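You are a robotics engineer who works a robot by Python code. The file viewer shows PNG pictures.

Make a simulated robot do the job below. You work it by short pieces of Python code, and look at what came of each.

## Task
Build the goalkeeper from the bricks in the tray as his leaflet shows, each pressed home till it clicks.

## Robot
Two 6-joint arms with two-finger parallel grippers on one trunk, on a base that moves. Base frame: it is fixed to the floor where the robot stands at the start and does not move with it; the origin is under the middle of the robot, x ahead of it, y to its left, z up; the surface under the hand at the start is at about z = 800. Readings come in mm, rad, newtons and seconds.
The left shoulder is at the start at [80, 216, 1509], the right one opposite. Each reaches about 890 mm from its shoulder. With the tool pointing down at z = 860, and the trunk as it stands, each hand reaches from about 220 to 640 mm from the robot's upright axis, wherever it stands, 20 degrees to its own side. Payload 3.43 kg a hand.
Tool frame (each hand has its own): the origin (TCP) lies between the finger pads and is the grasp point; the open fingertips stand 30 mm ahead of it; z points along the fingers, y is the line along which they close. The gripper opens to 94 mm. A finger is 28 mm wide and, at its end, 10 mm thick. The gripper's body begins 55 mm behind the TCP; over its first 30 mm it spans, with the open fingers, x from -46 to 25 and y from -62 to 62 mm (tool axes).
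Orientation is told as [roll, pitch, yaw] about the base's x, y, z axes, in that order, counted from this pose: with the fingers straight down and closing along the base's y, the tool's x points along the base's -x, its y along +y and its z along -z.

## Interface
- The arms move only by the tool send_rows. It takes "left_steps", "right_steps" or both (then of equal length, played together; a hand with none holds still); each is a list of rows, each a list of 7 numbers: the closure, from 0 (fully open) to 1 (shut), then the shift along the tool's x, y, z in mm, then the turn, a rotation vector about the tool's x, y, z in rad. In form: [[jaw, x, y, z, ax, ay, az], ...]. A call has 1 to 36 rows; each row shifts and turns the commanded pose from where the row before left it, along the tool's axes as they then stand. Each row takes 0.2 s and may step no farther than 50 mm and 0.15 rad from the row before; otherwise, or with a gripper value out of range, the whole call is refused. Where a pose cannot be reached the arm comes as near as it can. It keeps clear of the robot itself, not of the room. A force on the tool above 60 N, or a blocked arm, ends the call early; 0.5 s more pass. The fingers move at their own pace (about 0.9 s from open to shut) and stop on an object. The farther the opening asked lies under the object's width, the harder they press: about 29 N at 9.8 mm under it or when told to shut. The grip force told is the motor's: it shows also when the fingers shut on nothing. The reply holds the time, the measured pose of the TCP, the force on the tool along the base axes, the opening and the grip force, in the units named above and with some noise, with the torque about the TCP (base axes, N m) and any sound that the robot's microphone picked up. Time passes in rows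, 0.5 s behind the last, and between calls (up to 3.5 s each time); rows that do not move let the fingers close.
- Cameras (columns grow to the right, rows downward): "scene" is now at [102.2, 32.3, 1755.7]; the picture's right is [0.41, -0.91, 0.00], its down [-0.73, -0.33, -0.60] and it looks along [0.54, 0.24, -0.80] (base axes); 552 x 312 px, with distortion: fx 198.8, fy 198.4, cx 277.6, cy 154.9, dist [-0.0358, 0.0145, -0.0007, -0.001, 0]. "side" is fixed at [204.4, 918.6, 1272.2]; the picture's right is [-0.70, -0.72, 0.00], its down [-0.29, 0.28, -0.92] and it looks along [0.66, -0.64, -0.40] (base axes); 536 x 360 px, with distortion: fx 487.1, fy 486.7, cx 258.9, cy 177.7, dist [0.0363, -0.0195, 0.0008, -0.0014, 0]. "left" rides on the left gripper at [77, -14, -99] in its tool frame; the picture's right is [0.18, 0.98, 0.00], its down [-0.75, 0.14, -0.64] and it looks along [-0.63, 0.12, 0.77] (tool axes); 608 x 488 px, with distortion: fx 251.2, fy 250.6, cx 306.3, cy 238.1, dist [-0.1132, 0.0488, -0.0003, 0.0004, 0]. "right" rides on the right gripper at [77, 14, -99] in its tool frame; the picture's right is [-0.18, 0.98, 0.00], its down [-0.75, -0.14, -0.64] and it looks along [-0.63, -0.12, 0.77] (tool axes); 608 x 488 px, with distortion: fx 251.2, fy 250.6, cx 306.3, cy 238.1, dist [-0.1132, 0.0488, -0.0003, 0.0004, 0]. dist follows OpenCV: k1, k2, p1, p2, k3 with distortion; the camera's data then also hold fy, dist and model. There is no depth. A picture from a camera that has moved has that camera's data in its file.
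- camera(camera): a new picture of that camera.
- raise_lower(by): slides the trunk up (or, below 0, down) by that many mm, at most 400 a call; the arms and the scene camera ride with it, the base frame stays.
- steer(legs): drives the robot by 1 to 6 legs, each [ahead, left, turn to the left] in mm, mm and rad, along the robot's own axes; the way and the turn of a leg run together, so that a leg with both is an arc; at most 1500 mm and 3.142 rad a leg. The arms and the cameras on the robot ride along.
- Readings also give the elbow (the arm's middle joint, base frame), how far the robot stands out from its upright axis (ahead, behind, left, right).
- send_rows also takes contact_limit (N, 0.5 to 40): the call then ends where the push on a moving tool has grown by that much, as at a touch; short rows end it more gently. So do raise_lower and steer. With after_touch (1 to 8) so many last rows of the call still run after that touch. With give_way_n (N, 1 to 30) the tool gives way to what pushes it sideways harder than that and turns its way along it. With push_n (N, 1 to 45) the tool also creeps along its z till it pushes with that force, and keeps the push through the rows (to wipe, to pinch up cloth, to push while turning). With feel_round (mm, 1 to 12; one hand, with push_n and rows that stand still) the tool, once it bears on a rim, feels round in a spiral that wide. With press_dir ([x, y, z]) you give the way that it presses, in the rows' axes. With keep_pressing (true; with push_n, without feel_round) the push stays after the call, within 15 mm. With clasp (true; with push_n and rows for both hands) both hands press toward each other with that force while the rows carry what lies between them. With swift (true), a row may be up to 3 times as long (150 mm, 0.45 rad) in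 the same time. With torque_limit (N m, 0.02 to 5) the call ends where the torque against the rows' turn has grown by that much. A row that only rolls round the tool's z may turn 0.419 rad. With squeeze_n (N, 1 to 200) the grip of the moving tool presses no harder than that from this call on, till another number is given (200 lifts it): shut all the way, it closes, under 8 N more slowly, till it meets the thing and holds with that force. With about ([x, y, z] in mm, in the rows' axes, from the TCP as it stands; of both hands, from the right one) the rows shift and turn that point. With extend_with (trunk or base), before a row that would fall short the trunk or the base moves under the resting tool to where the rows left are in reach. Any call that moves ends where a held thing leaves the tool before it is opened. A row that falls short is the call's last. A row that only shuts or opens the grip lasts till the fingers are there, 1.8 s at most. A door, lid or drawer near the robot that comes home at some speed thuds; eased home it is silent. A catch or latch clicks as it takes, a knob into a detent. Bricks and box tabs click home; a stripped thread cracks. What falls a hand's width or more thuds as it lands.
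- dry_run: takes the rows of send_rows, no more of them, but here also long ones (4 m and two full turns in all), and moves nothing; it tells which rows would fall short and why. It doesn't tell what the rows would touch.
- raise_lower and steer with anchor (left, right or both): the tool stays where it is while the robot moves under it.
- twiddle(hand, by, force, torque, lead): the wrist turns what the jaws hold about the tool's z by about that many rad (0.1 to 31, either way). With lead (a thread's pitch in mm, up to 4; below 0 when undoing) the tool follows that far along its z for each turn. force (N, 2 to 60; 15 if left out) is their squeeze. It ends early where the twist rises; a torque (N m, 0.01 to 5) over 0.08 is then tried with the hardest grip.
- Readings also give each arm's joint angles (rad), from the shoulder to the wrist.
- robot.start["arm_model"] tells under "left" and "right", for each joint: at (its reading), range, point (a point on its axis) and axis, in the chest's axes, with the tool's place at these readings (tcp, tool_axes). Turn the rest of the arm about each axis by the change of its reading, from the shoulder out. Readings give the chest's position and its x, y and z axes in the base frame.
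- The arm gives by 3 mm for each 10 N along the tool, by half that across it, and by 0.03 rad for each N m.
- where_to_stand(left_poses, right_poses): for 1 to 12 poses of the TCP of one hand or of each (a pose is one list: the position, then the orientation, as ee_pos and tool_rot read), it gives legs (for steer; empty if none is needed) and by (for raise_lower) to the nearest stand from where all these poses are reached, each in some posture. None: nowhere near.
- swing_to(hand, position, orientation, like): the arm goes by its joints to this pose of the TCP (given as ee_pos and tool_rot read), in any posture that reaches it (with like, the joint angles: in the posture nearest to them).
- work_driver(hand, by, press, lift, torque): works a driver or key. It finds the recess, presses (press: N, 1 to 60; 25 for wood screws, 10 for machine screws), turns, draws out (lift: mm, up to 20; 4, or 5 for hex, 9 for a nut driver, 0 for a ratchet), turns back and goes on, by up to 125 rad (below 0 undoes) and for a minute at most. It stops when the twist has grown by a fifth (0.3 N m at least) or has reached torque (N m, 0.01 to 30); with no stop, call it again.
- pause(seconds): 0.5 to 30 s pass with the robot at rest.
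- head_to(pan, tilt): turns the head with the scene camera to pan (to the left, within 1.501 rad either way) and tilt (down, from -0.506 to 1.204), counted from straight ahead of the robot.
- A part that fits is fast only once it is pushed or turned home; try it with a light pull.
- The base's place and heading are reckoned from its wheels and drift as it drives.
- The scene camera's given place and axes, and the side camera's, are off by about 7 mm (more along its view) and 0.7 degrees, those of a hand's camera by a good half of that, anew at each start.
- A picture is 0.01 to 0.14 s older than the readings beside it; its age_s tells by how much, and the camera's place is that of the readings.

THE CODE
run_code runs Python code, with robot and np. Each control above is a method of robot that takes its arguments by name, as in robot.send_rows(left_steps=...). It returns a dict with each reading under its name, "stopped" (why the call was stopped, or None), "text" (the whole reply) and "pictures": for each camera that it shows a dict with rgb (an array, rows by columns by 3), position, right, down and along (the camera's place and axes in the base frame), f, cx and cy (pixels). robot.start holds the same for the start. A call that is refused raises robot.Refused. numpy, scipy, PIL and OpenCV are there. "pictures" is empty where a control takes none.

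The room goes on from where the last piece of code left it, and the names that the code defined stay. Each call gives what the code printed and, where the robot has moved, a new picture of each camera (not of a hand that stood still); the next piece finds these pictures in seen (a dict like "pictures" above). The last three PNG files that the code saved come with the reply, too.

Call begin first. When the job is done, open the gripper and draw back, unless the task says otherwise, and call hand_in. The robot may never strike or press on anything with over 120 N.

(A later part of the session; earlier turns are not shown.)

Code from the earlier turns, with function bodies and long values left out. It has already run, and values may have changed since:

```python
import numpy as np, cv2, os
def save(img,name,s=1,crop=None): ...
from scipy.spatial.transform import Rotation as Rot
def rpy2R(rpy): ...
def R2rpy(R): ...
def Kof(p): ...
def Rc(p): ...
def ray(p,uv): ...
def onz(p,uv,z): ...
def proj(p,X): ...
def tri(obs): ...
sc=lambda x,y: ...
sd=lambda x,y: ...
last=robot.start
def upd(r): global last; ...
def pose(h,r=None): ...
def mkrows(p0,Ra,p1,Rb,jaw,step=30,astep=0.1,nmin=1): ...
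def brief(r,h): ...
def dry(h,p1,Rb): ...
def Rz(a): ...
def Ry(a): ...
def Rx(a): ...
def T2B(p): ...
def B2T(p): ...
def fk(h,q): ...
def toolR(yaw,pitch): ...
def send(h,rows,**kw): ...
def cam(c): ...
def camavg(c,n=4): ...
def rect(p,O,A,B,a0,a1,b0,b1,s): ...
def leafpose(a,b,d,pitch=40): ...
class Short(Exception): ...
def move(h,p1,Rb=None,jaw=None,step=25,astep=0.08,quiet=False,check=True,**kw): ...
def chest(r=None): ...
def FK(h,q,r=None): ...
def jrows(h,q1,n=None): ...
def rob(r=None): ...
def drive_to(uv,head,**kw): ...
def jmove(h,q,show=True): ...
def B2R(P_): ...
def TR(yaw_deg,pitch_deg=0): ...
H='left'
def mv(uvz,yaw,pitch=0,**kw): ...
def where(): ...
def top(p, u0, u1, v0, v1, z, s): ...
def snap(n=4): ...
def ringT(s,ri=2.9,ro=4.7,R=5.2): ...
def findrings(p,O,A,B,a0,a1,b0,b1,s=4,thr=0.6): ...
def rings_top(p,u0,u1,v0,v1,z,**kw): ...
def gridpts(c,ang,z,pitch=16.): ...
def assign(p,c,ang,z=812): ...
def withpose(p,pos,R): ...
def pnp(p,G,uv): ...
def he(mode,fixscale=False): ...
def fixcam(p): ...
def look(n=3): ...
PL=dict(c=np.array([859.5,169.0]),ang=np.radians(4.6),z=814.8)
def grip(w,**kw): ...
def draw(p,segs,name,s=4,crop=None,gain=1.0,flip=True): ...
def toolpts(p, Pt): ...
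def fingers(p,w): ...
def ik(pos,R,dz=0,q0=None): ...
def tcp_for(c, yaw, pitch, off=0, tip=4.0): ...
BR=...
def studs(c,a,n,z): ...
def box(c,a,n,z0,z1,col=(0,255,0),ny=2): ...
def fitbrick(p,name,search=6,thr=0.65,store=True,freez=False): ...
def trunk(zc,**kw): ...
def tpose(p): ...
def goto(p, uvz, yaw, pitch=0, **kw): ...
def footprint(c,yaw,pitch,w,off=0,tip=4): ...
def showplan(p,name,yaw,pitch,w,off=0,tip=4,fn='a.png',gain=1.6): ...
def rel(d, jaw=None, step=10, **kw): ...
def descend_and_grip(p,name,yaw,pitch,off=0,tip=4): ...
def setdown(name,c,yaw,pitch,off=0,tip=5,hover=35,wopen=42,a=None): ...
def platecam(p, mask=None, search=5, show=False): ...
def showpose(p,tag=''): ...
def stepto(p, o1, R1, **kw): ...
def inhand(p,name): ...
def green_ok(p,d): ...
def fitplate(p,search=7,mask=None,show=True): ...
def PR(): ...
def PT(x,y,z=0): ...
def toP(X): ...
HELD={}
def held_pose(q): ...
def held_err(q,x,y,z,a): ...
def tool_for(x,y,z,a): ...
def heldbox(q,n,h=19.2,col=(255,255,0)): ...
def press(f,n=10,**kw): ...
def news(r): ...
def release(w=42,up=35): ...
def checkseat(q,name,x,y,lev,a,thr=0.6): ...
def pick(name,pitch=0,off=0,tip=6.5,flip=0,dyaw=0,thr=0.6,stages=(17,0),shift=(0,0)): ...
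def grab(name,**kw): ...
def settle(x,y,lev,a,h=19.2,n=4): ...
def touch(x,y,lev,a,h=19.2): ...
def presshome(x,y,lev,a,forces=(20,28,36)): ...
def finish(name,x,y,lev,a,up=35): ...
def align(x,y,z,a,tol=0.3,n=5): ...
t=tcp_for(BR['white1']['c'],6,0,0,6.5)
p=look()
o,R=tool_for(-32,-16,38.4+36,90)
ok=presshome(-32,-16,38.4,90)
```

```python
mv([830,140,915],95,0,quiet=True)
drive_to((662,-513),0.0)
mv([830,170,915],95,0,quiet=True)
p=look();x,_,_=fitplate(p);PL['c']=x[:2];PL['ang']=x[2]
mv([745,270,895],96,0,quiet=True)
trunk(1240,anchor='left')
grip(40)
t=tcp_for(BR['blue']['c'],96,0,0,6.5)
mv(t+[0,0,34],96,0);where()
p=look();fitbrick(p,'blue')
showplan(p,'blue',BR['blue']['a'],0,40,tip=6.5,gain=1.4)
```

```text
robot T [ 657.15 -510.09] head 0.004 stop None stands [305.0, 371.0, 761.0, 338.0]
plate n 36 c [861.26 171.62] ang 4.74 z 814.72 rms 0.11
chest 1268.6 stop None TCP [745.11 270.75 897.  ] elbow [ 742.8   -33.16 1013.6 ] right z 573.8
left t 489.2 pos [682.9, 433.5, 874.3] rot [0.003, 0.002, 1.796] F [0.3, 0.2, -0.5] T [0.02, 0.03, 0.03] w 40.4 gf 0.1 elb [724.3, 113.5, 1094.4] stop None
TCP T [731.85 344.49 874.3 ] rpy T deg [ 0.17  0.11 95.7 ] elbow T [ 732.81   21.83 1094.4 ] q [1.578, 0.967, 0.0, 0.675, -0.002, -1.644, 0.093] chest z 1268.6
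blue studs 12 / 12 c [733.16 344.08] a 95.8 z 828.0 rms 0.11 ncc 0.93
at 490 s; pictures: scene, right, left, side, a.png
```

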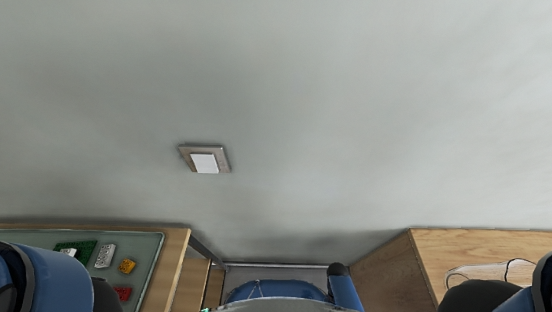

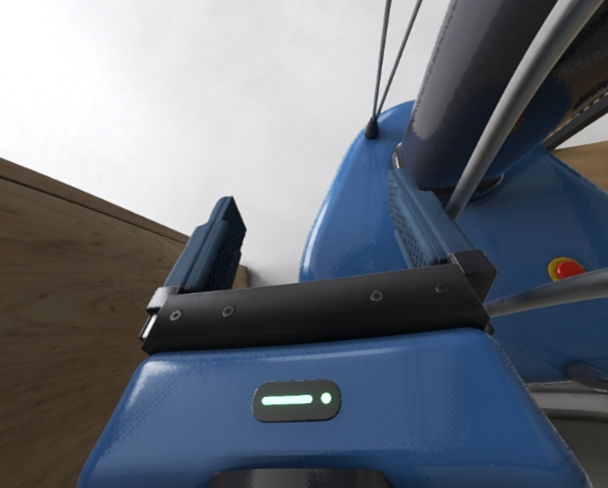

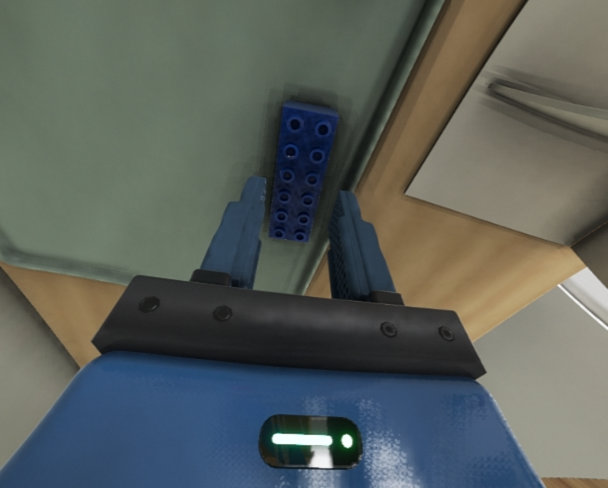

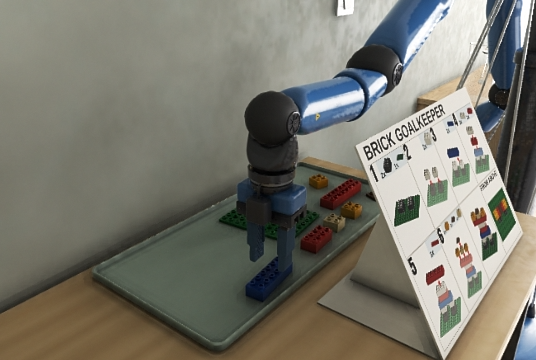

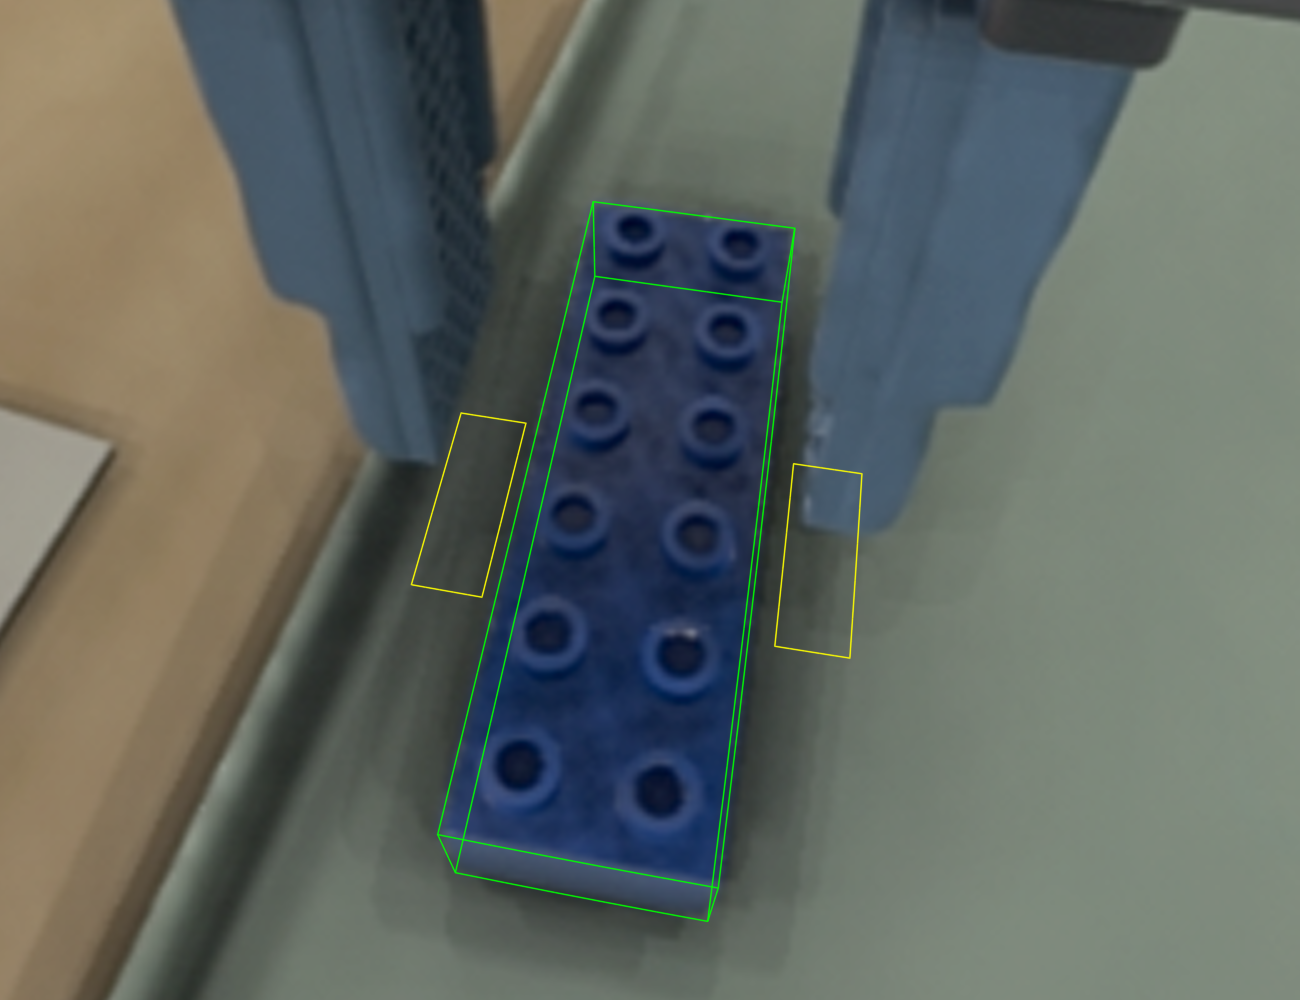

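```python
trunk(1235,anchor='left')
grab('blue',tip=4.5)
rel([0,0,60])
mv([790,300,905],80,0,quiet=True)
trunk(1330,anchor='left')
mv([840,230,925],30,0,quiet=True)
trunk(1390,anchor='left')
o,R=tool_for(0,-16,57.6+30,0);move(H,o,R,quiet=True);where()
e=touch(0,-16,57.6,0)
```

```text
chest 1238.1 stop None TCP [732.36 344.53 874.7 ] elbow [ 731.     25.79 1065.  ] right z 537.9
blue studs 12 / 12 c [733.15 344.1 ] a 95.8 z 828.0 rms 0.09 ncc 0.93
  err [ 1.46 -0.54] h 35.9
blue studs 12 / 12 c [732.76 343.8 ] a 95.8 z 828.0 rms 0.09 ncc 0.91
  err [-0.3   0.29] h 17.5
blue studs 12 / 12 c [732.89 344.13] a 95.8 z 828.0 rms 0.13 ncc 0.89
  final err [ 0.12 -0.36  0.7 ]
left t 496.6 pos [684.3, 433.6, 837.2] rot [-0.006, 0.003, 1.795] F [0.9, -0.5, -0.1] T [-0.01, 0.0, -0.01] w 30.6 gf 29.3 elb [727.2, 116.1, 1063.0] stop None
blue studs 12 / 12 c [733.42 344.06] a 95.6 z 828.0 rms 0.16 ncc 0.85
 tool [732.77 344.64 837.52] rpy [-0.32  0.07 95.89] None 0
no plate plate not seen
in hand [ 0.64 -0.53  9.52] yaw -0.28 tilt [ 0.07 -0.32]
chest 1326.6 stop None TCP [790.59 300.48 901.9 ] elbow [ 760.97  -18.62 1092.5 ] right z 630.1
chest 1389.7 stop None TCP [839.27 230.23 924.8 ] elbow [ 780.32  -82.45 1097.2 ] right z 692.6
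TCP T [864.18 156.93 913.6 ] rpy T deg [-0.4  -0.29  4.77] elbow T [ 776.99 -145.53 1061.  ] q [1.297, 0.339, 0.0, 1.534, 0.007, -1.878, -1.213] chest z 1389.7
  err [ 1.19  0.27 17.51] rot [-0.19 -0.24 -0.18] n 32 0.11
  err [ 0.23 -0.02  1.19] rot [-0.12 -0.23 -0.16] n 30 0.13
  err [-0.23  0.21 -0.06] rot [-0.11 -0.3  -0.16] n 31 0.11
  err [-0.23  0.26  7.5 ] rot [-0.11 -0.29 -0.17] n 31 0.11
  err [-0.17  0.35  1.17] rot [-0.13 -0.3  -0.17] n 30 0.11
  err [ 0.13  0.42 -0.48] rot [-0.11  0.29 -0.18] n 29 0.1
  err [0.18 0.66 0.24] rot [-0.19  0.22 -0.17] n 30 0.11
  err [ 0.17 -0.33 -0.16] rot [-0.11  0.22 -0.17] n 29 0.1
left t 517.3 pos [837.6, 262.4, 886.9] rot [-0.008, 0.002, 0.209] F [-0.1, 0.4, 1.1] T [0.01, -0.05, -0.01] w 30.6 gf 28.6 elb [789.3, -53.9, 1059.3] stop stopped in row 7 (left hand): the force on the tool changed by as much as was asked; the commanded pose now lies on the row's line, as far along as the tool got
  settle [ 0.31 -1.13  4.59] [-0.02  0.19 -0.18] [0.0, 0.1, 0.9]
    moved [0.48 0.08 5.35]
  settle [-0.21  0.29  3.79] [-0.2   0.2  -0.02] [0.6, -1.4, 1.0]
at 521 s; pictures: scene, right, left, side, a.png
```

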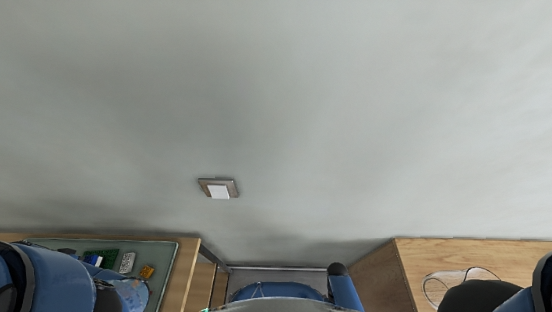

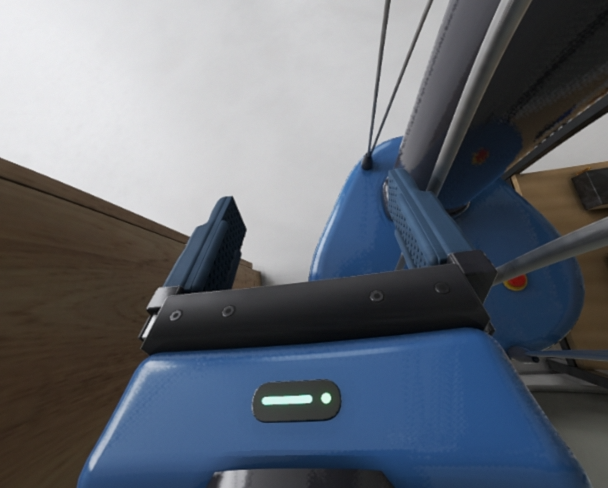

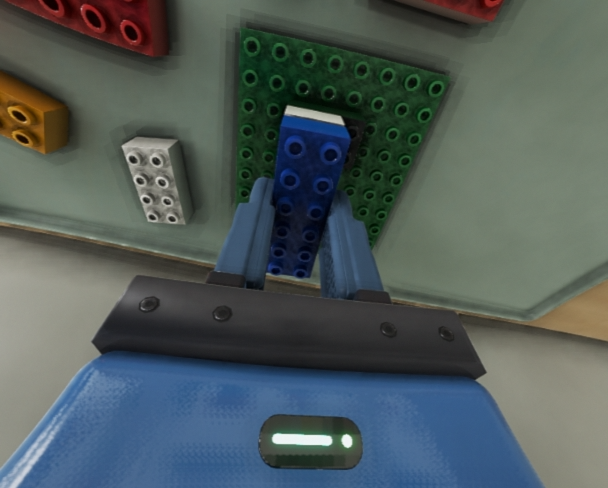

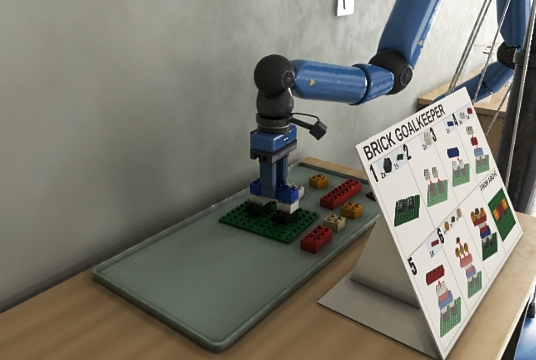

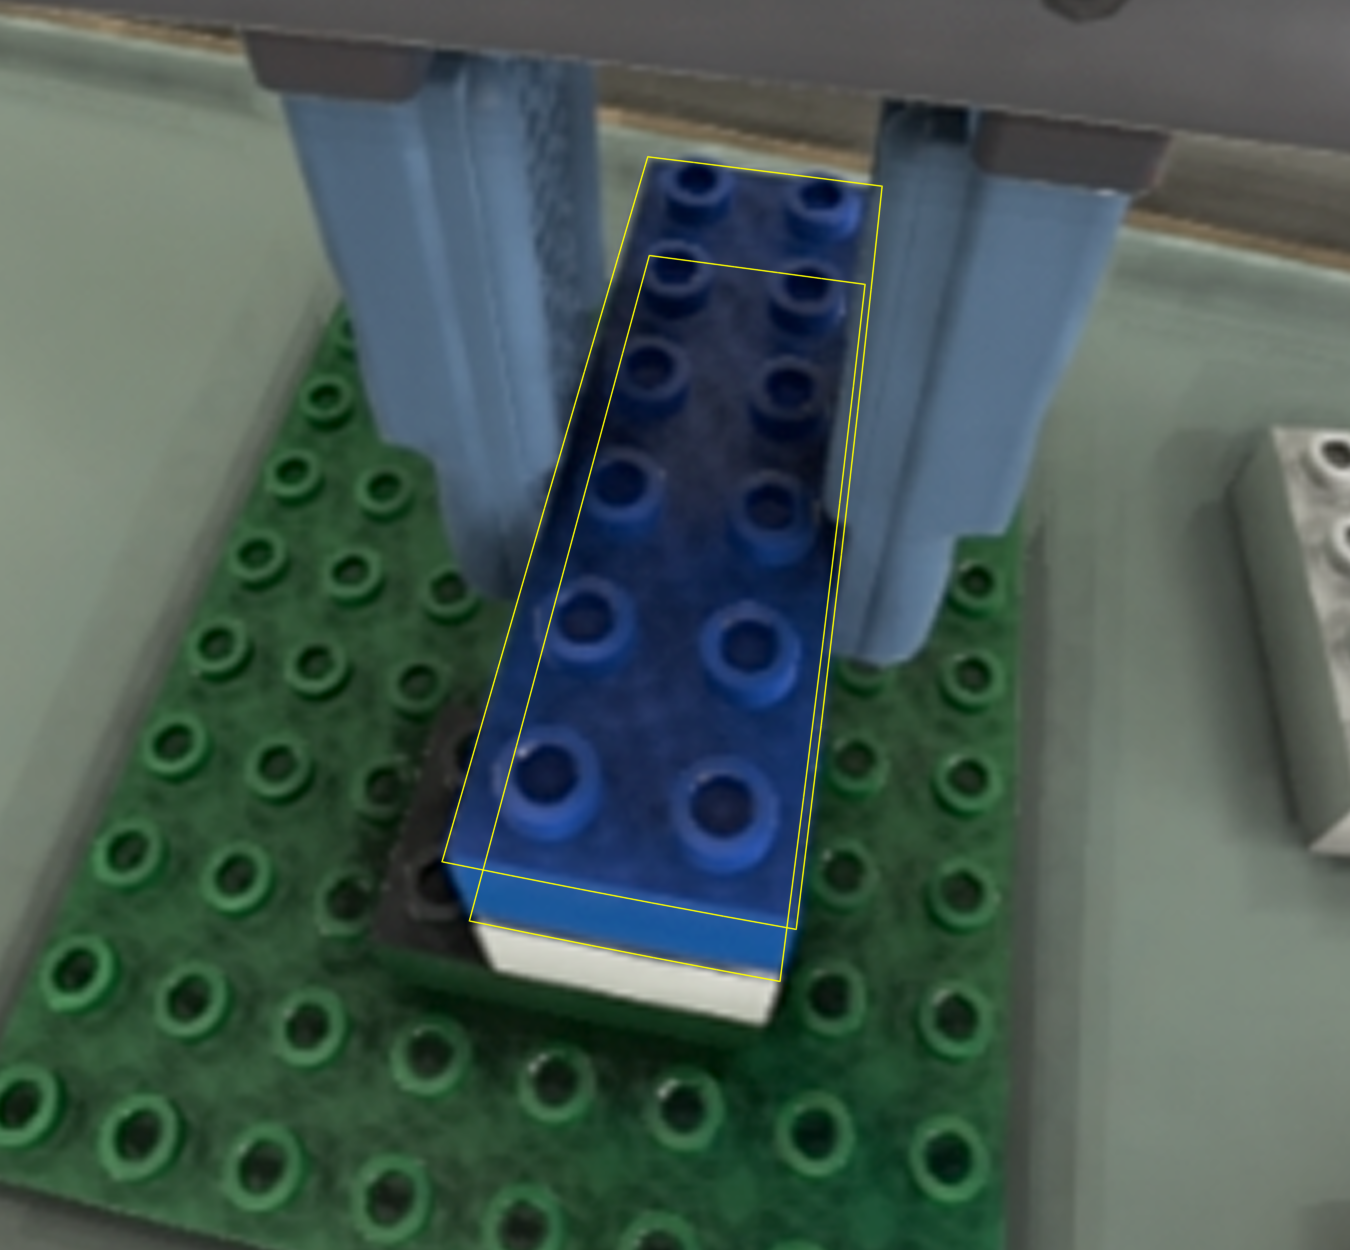

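```python
r=press(16,8);q=platecam(look());e=held_err(q,0,-16,57.6,0);print(e,last['left_ft_force'])
if e[0][2]<3.7:
    ok=presshome(0,-16,57.6,0,forces=(28,35))
    q=platecam(look());draw(q,heldbox(q,6),'a.png',5,(170,60,440,310),1.3)
```

```text
left t 522.5 pos [836.2, 263.0, 885.9] rot [-0.001, 0.0, 0.209] F [-0.3, -2.8, 14.8] T [-0.07, -0.03, 0.0] w 30.6 gf 29.3 elb [790.3, -48.7, 1059.4] stop None
(array([-0.25,  0.1 ,  3.09]), array([ 0.21,  0.01, -0.02])) [-1.0, -2.0, 14.4]
left t 525.5 pos [836.6, 263.7, 882.2] rot [0.004, 0.001, 0.21] F [-0.2, -3.7, 27.7] T [-0.14, 0.06, 0.07] w 30.6 gf 28.8 elb [790.6, -49.1, 1058.6] stop None
   >> heard: click
   28 (array([-0.26,  0.05, -0.04]), array([ 0.46, -0.06,  0.05])) [0.3, -3.9, 28.0] CLICK
at 527 s; pictures: scene, left, side, a.png
```

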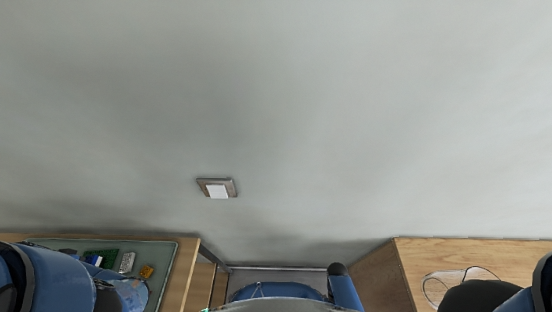

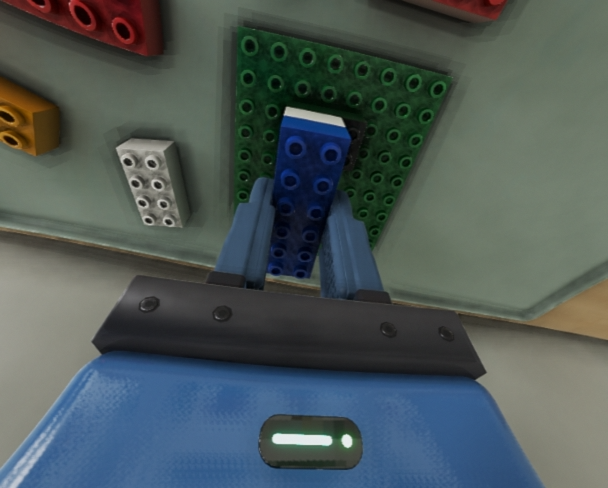

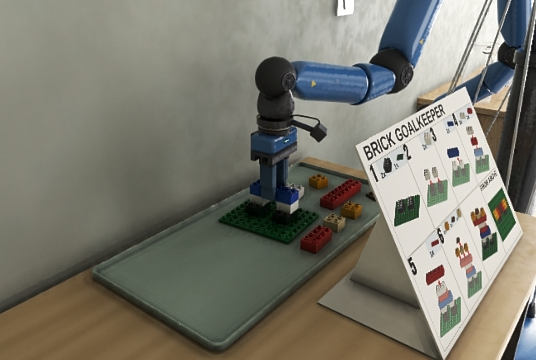

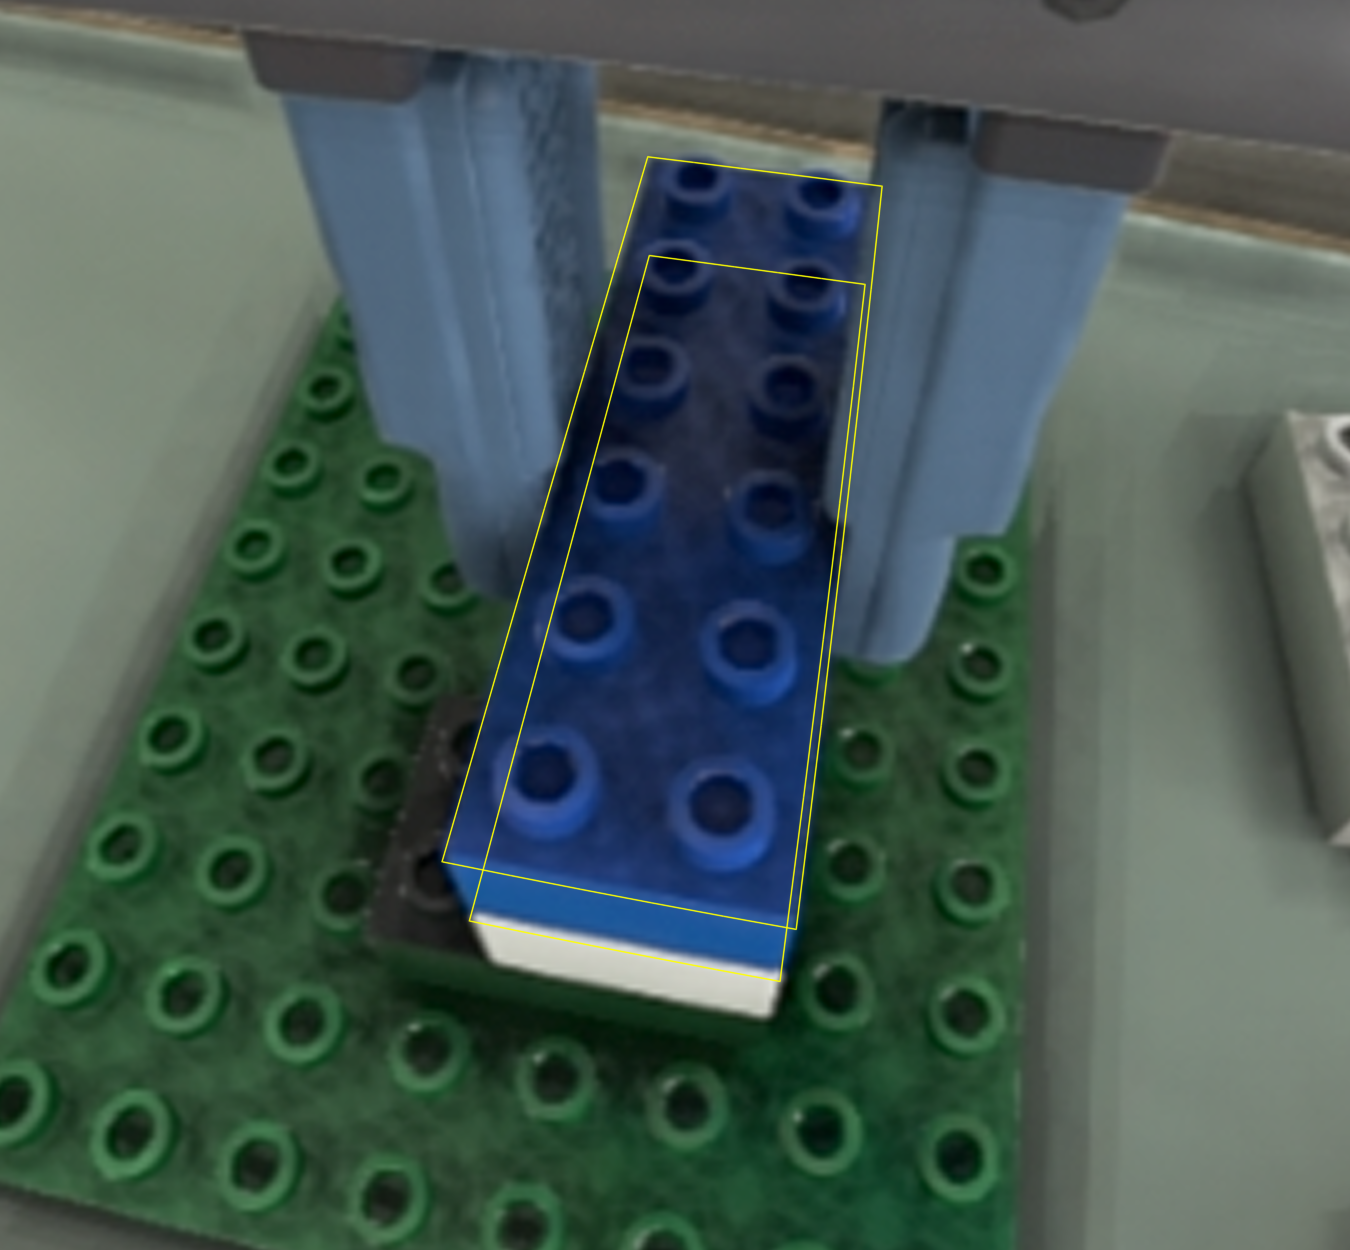

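```python
r=press(35,7);news(r);q=platecam(look());print(held_err(q,0,-16,57.6,0))
finish('blue',0,-16,57.6,0)
```

```text
left t 528.3 pos [837.2, 265.1, 872.7] rot [0.004, -0.001, 0.21] F [-0.4, -4.7, 29.5] T [-0.09, -0.01, 0.0] w 31.5 gf 29.0 elb [790.6, -49.1, 1058.6] stop None
(array([ 0.14,  0.06, -9.53]), array([ 0.53, -0.1 ,  0.06]))
F before opening [0.4, 1.5, 2.9]
left t 535.3 pos [837.4, 264.3, 906.0] rot [0.002, -0.001, 0.212] F [0.1, 0.0, -0.5] T [0.04, 0.01, -0.03] w 41.8 gf 0.0 elb [787.2, -47.0, 1058.9] stop None
plate n 30 c [862.08 172.72] ang 4.64 z 814.9 rms 0.13
blue studs 12 / 12 c [862.83 156.21] a 4.7 z 872.4 rms 0.13 ncc 0.85
   seat error [-0.14 -0.    0.  ] ang 0.04
at 536 s; pictures: scene, left, side, a.png
```

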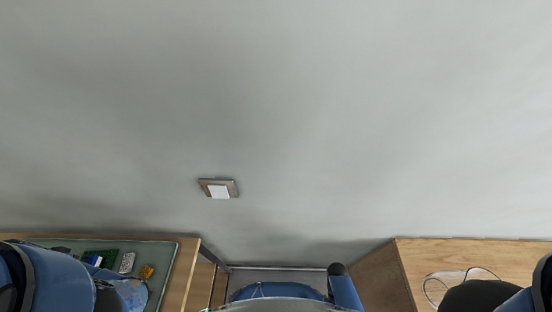

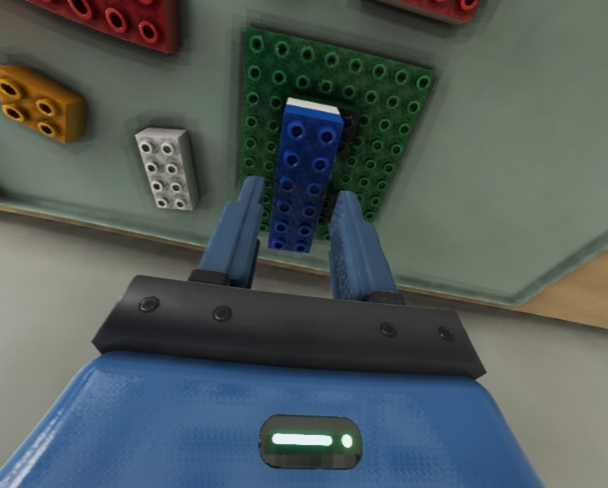

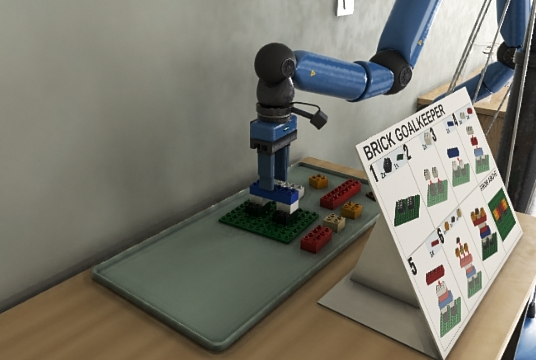

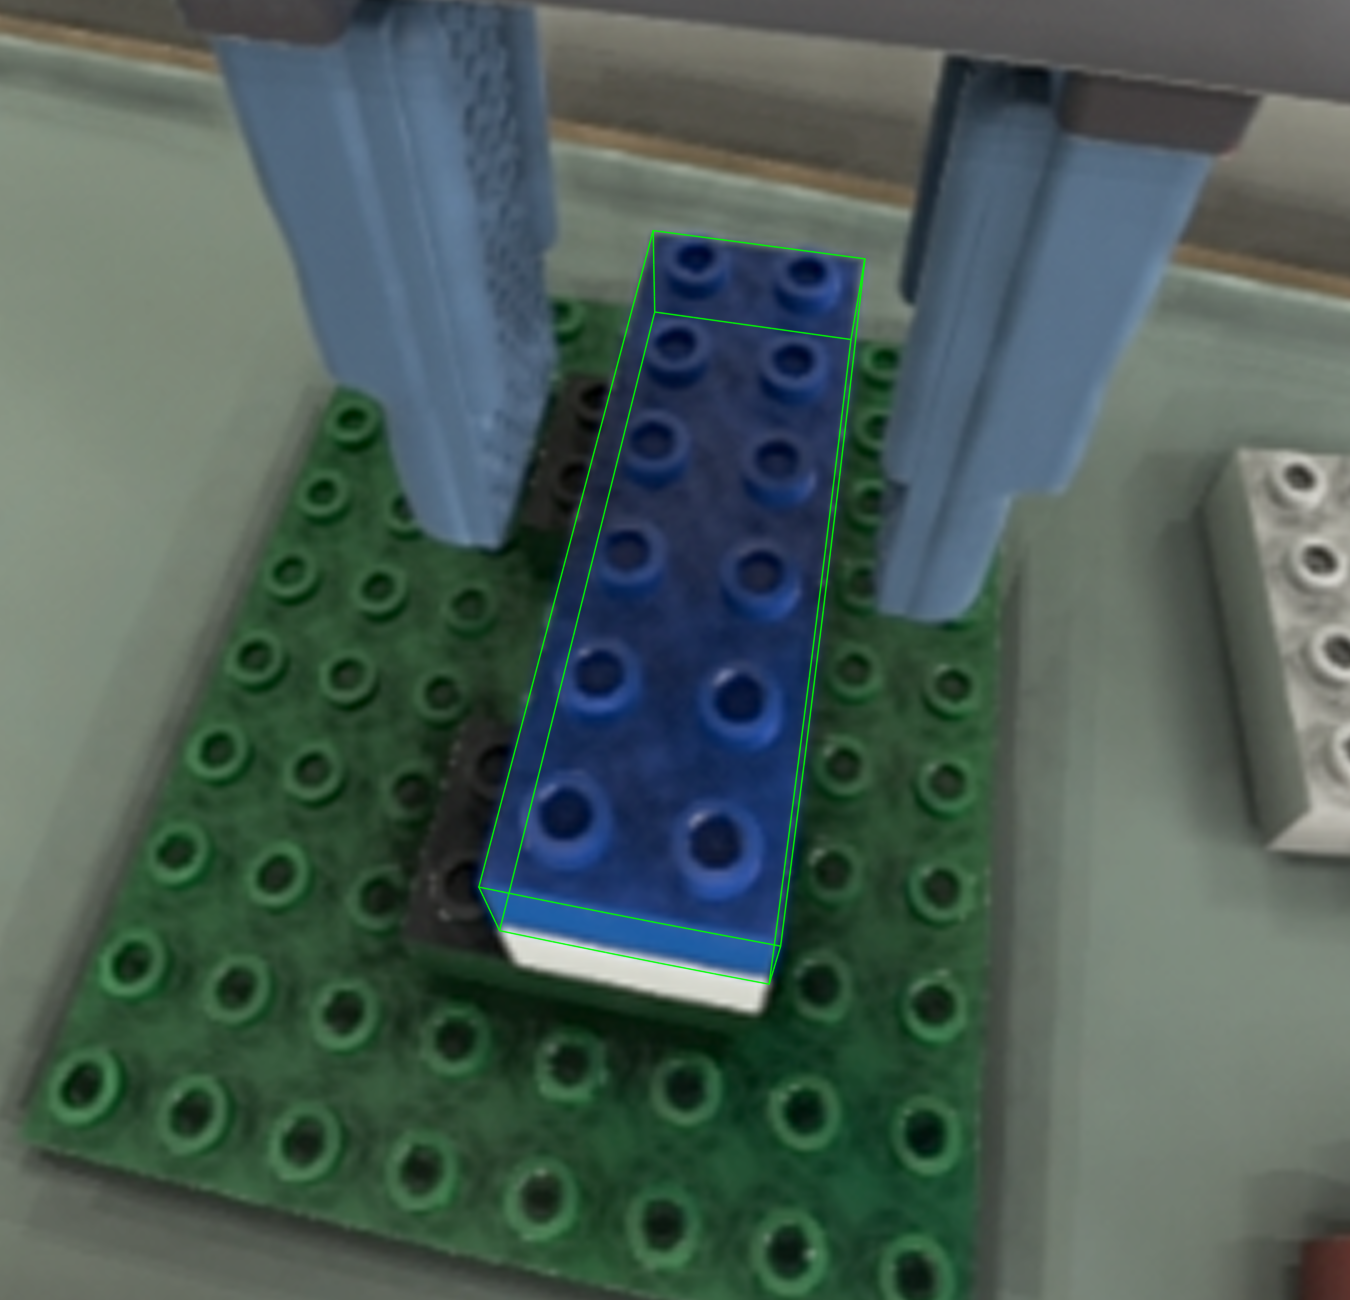

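```python
rel([0,0,18])
mv([790,180,925],70,0,quiet=True)
t=tcp_for(BR['red4']['c'],93,0,0,4.5)
mv([t[0],t[1],915],93,0,quiet=True)
mv(t+[0,0,34],93,0);where()
p=look();fitbrick(p,'red4')
showplan(p,'red4',BR['red4']['a'],0,42,tip=4.5,gain=1.3,fn='b.png')
grab('red4',tip=4.5)
rel([0,0,95])
trunk(1420,anchor='left')
mv([800,175,935],50,0,quiet=True)
o,R=tool_for(0,-16,76.8+32,0);move(H,o,R,quiet=True);where()
e=touch(0,-16,76.8,0)
```

```text
left t 542.7 pos [706.2, 285.9, 876.8] rot [0.0, -0.002, 1.745] F [0.2, -0.1, 0.1] T [-0.03, -0.02, 0.03] w 41.8 gf 0.1 elb [746.1, -31.9, 1064.6] stop None
TCP T [736.46 195.14 876.8 ] rpy T deg [ 0.   -0.11 92.78] elbow T [ 736.22 -125.16 1064.6 ] q [1.571, 0.386, 0.0, 1.344, 0.0, -1.728, 0.045] chest z 1388.1
red4 studs 8 / 8 c [737.66 194.65] a 92.9 z 828.0 rms 0.13 ncc 0.88
red4 studs 8 / 8 c [737.63 194.64] a 92.9 z 828.0 rms 0.12 ncc 0.88
  err [ 1.33 -1.31] h 38.2
red4 studs 8 / 8 c [737.78 195.58] a 92.9 z 828.0 rms 0.14 ncc 0.87
  err [-0.64 -0.18] h 15.6
red4 studs 8 / 8 c [737.96 194.3 ] a 93.0 z 828.0 rms 0.14 ncc 0.84
  final err [ 1.04 -0.88  0.29]
left t 549.7 pos [708.4, 285.0, 838.5] rot [0.006, 0.003, 1.747] F [-0.8, 0.1, -0.3] T [0.0, -0.03, -0.01] w 30.7 gf 28.9 elb [745.6, -30.8, 1065.4] stop None
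red4 studs 8 / 8 c [738.12 194.9 ] a 92.6 z 828.0 rms 0.29 ncc 0.8
 tool [737.93 194.48 839.06] rpy [ 0.36  0.05 92.96] None 0
 tool [738.28 194.33 838.78] rpy [ 0.21  0.2  92.88] 23 0.08
red4 studs 8 / 8 c [738.53 194.56] a 92.5 z 828.0 rms 0.24 ncc 0.79
in hand [-0.26 -0.3  10.78] yaw -0.33 tilt [0.2  0.21]
chest 1419.6 stop None TCP [737.98 193.53 933.9 ] elbow [ 737.55 -120.99 1098.2 ] right z 724.6
TCP T [862.49 156.33 933.6 ] rpy T deg [ 0.17 -0.11  5.12] elbow T [ 779.13 -150.94 1087.9 ] q [1.299, 0.326, 0.0, 1.518, 0.002, -1.843, -1.211] chest z 1419.5
  err [ 0.19 -0.09 18.08] rot [-0.15 -0.25  0.33] n 29 0.1
  err [ 0.34 -0.54  1.13] rot [-0.06 -0.26  0.35] n 29 0.11
  err [ 0.29 -0.6   1.12] rot [-0.06 -0.27  0.34] n 30 0.1
  err [-0.6   0.58 -0.06] rot [-0.08 -0.27 -0.15] n 28 0.09
  err [ 0.45  0.63 -0.46] rot [-0.09 -0.27 -0.16] n 30 0.09
  err [0.46 0.65 7.04] rot [-0.11 -0.26 -0.17] n 30 0.09
  err [-0.25 -0.39  0.51] rot [-0.06 -0.21 -0.17] n 28 0.09
  err [-0.07 -0.12  0.28] rot [-0.1   0.22 -0.16] n 29 0.1
left t 568.0 pos [835.5, 263.2, 906.3] rot [0.004, 0.007, 0.208] F [1.1, 0.1, 0.8] T [0.03, 0.02, -0.01] w 30.7 gf 28.8 elb [788.1, -52.9, 1089.1] stop stopped in row 9 (left hand): the force on the tool changed by as much as was asked; the commanded pose now lies on the row's line, as far along as the tool got
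  settle [0.   0.4  3.26] [-0.09  0.2  -0.09] [0.2, -0.3, 1.0]
at 568 s; pictures: scene, right, left, side, b.png, a.png
```

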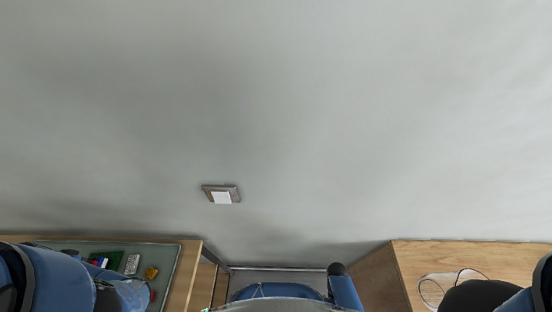

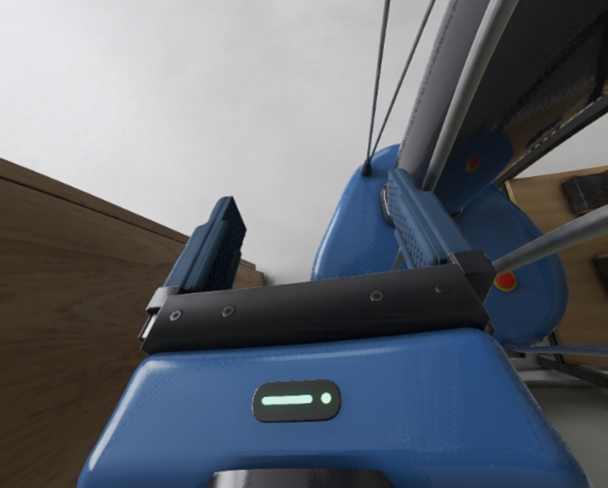

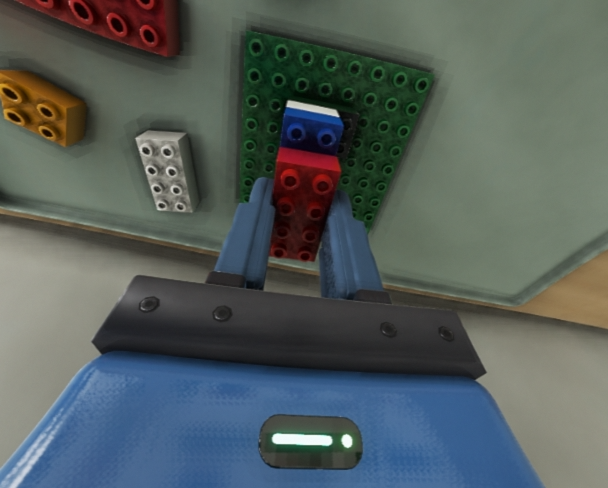

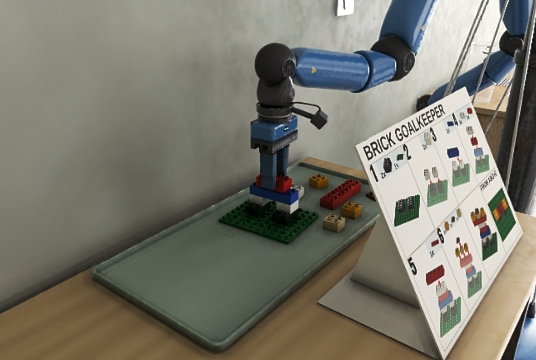

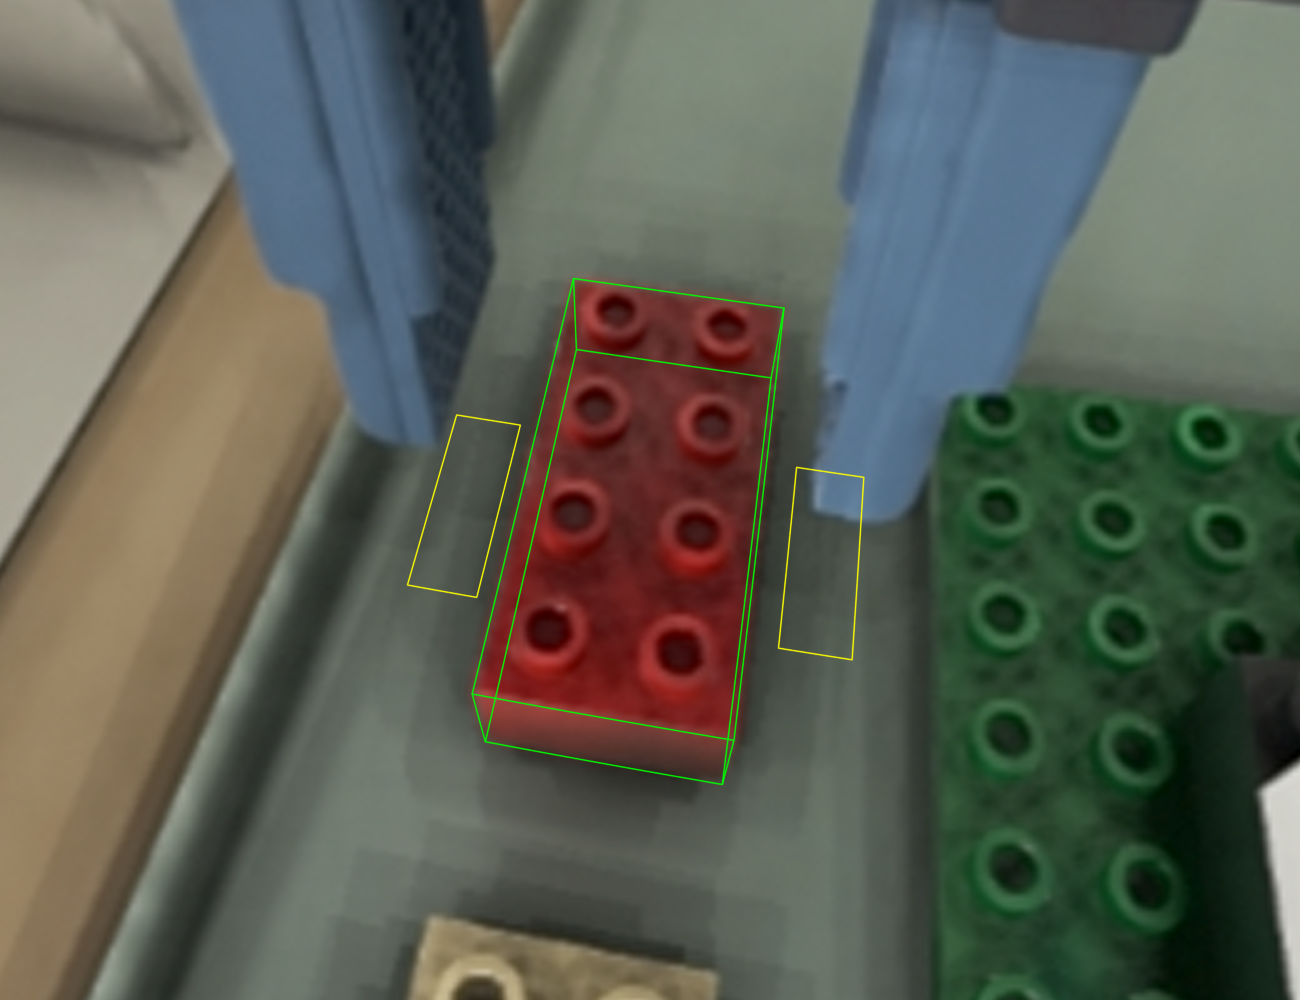

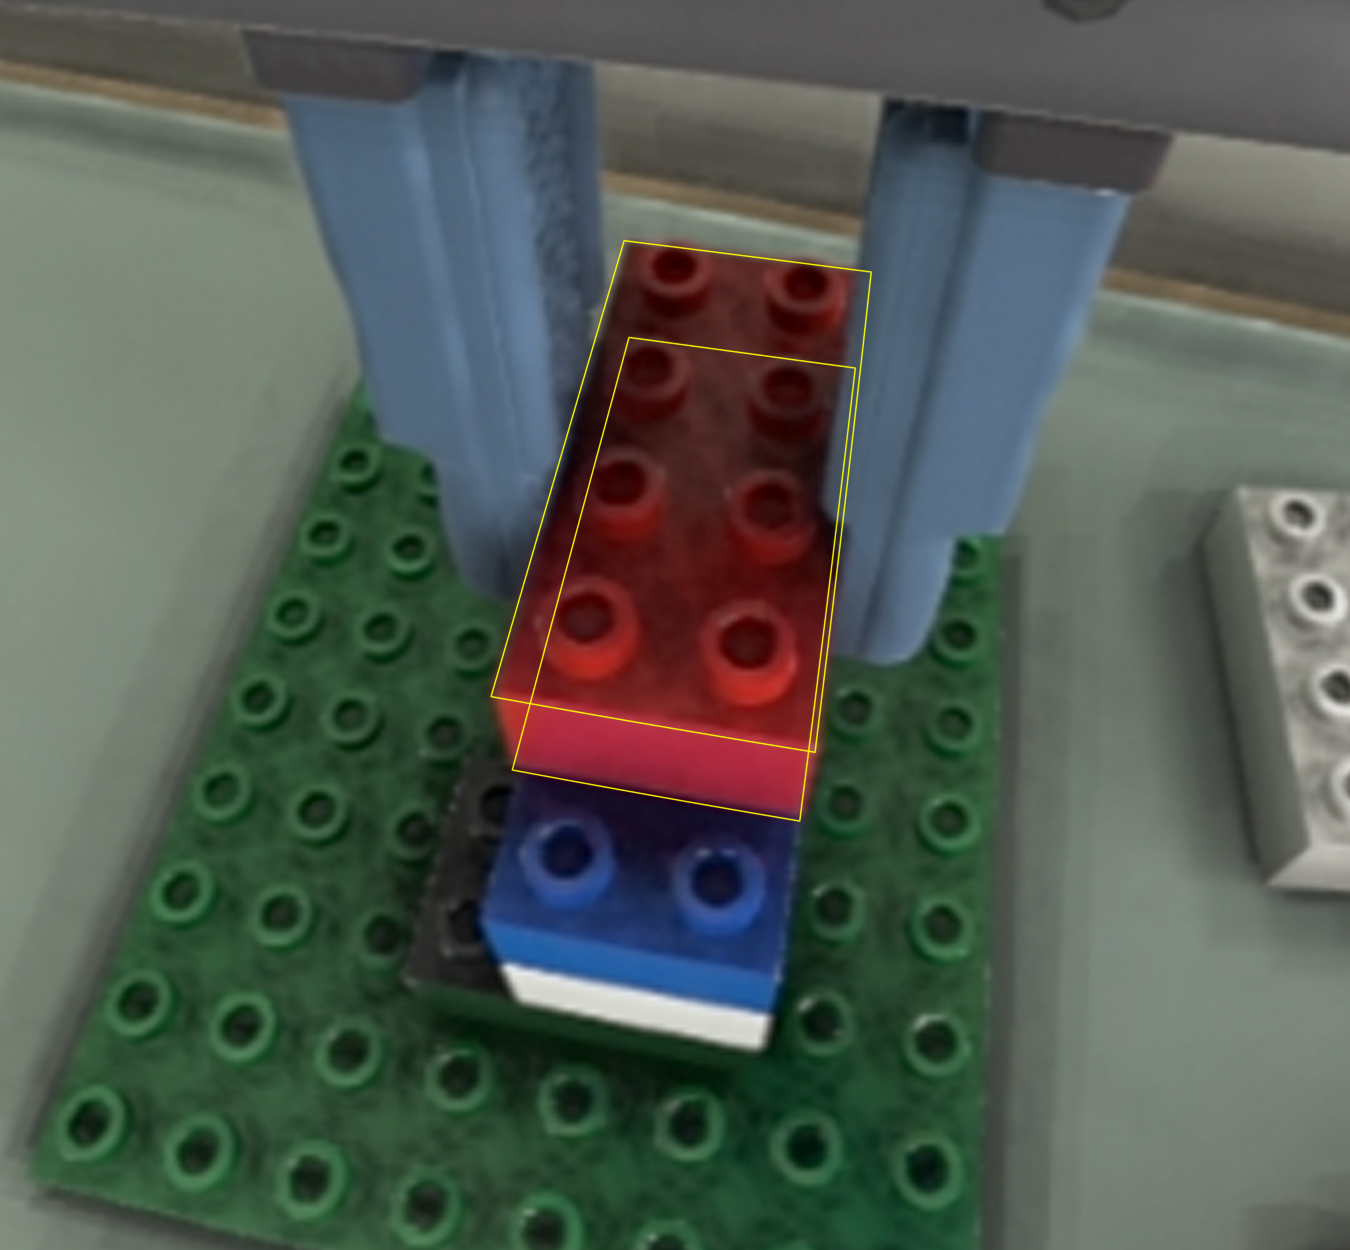

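```python
ok=presshome(0,-16,76.8,0,forces=(25,28))
if ok: finish('red4',0,-16,76.8,0)
```

```text
left t 570.9 pos [835.9, 263.5, 901.7] rot [0.009, 0.004, 0.211] F [0.0, -2.9, 24.0] T [-0.2, 0.04, 0.0] w 30.7 gf 28.9 elb [791.0, -46.6, 1088.4] stop None
   >> heard: click
   25 (array([-0.02,  0.37, -0.31]), array([ 0.2 ,  0.06, -0.06])) [0.2, -2.2, 25.2] CLICK
F before opening [0.3, -0.7, 2.3]
left t 577.8 pos [835.9, 263.9, 935.3] rot [0.006, 0.004, 0.21] F [0.6, -0.5, -0.6] T [0.0, 0.0, 0.0] w 41.9 gf 0.1 elb [789.2, -48.7, 1088.2] stop None
plate n 35 c [861.61 172.87] ang 4.62 z 814.63 rms 0.14
red4 studs 8 / 8 c [862.92 156.74] a 4.6 z 891.6 rms 0.13 ncc 0.84
   seat error [ 0.01  0.17 -0.  ] ang -0.06
at 578 s; pictures: scene, left, side, a.png
```

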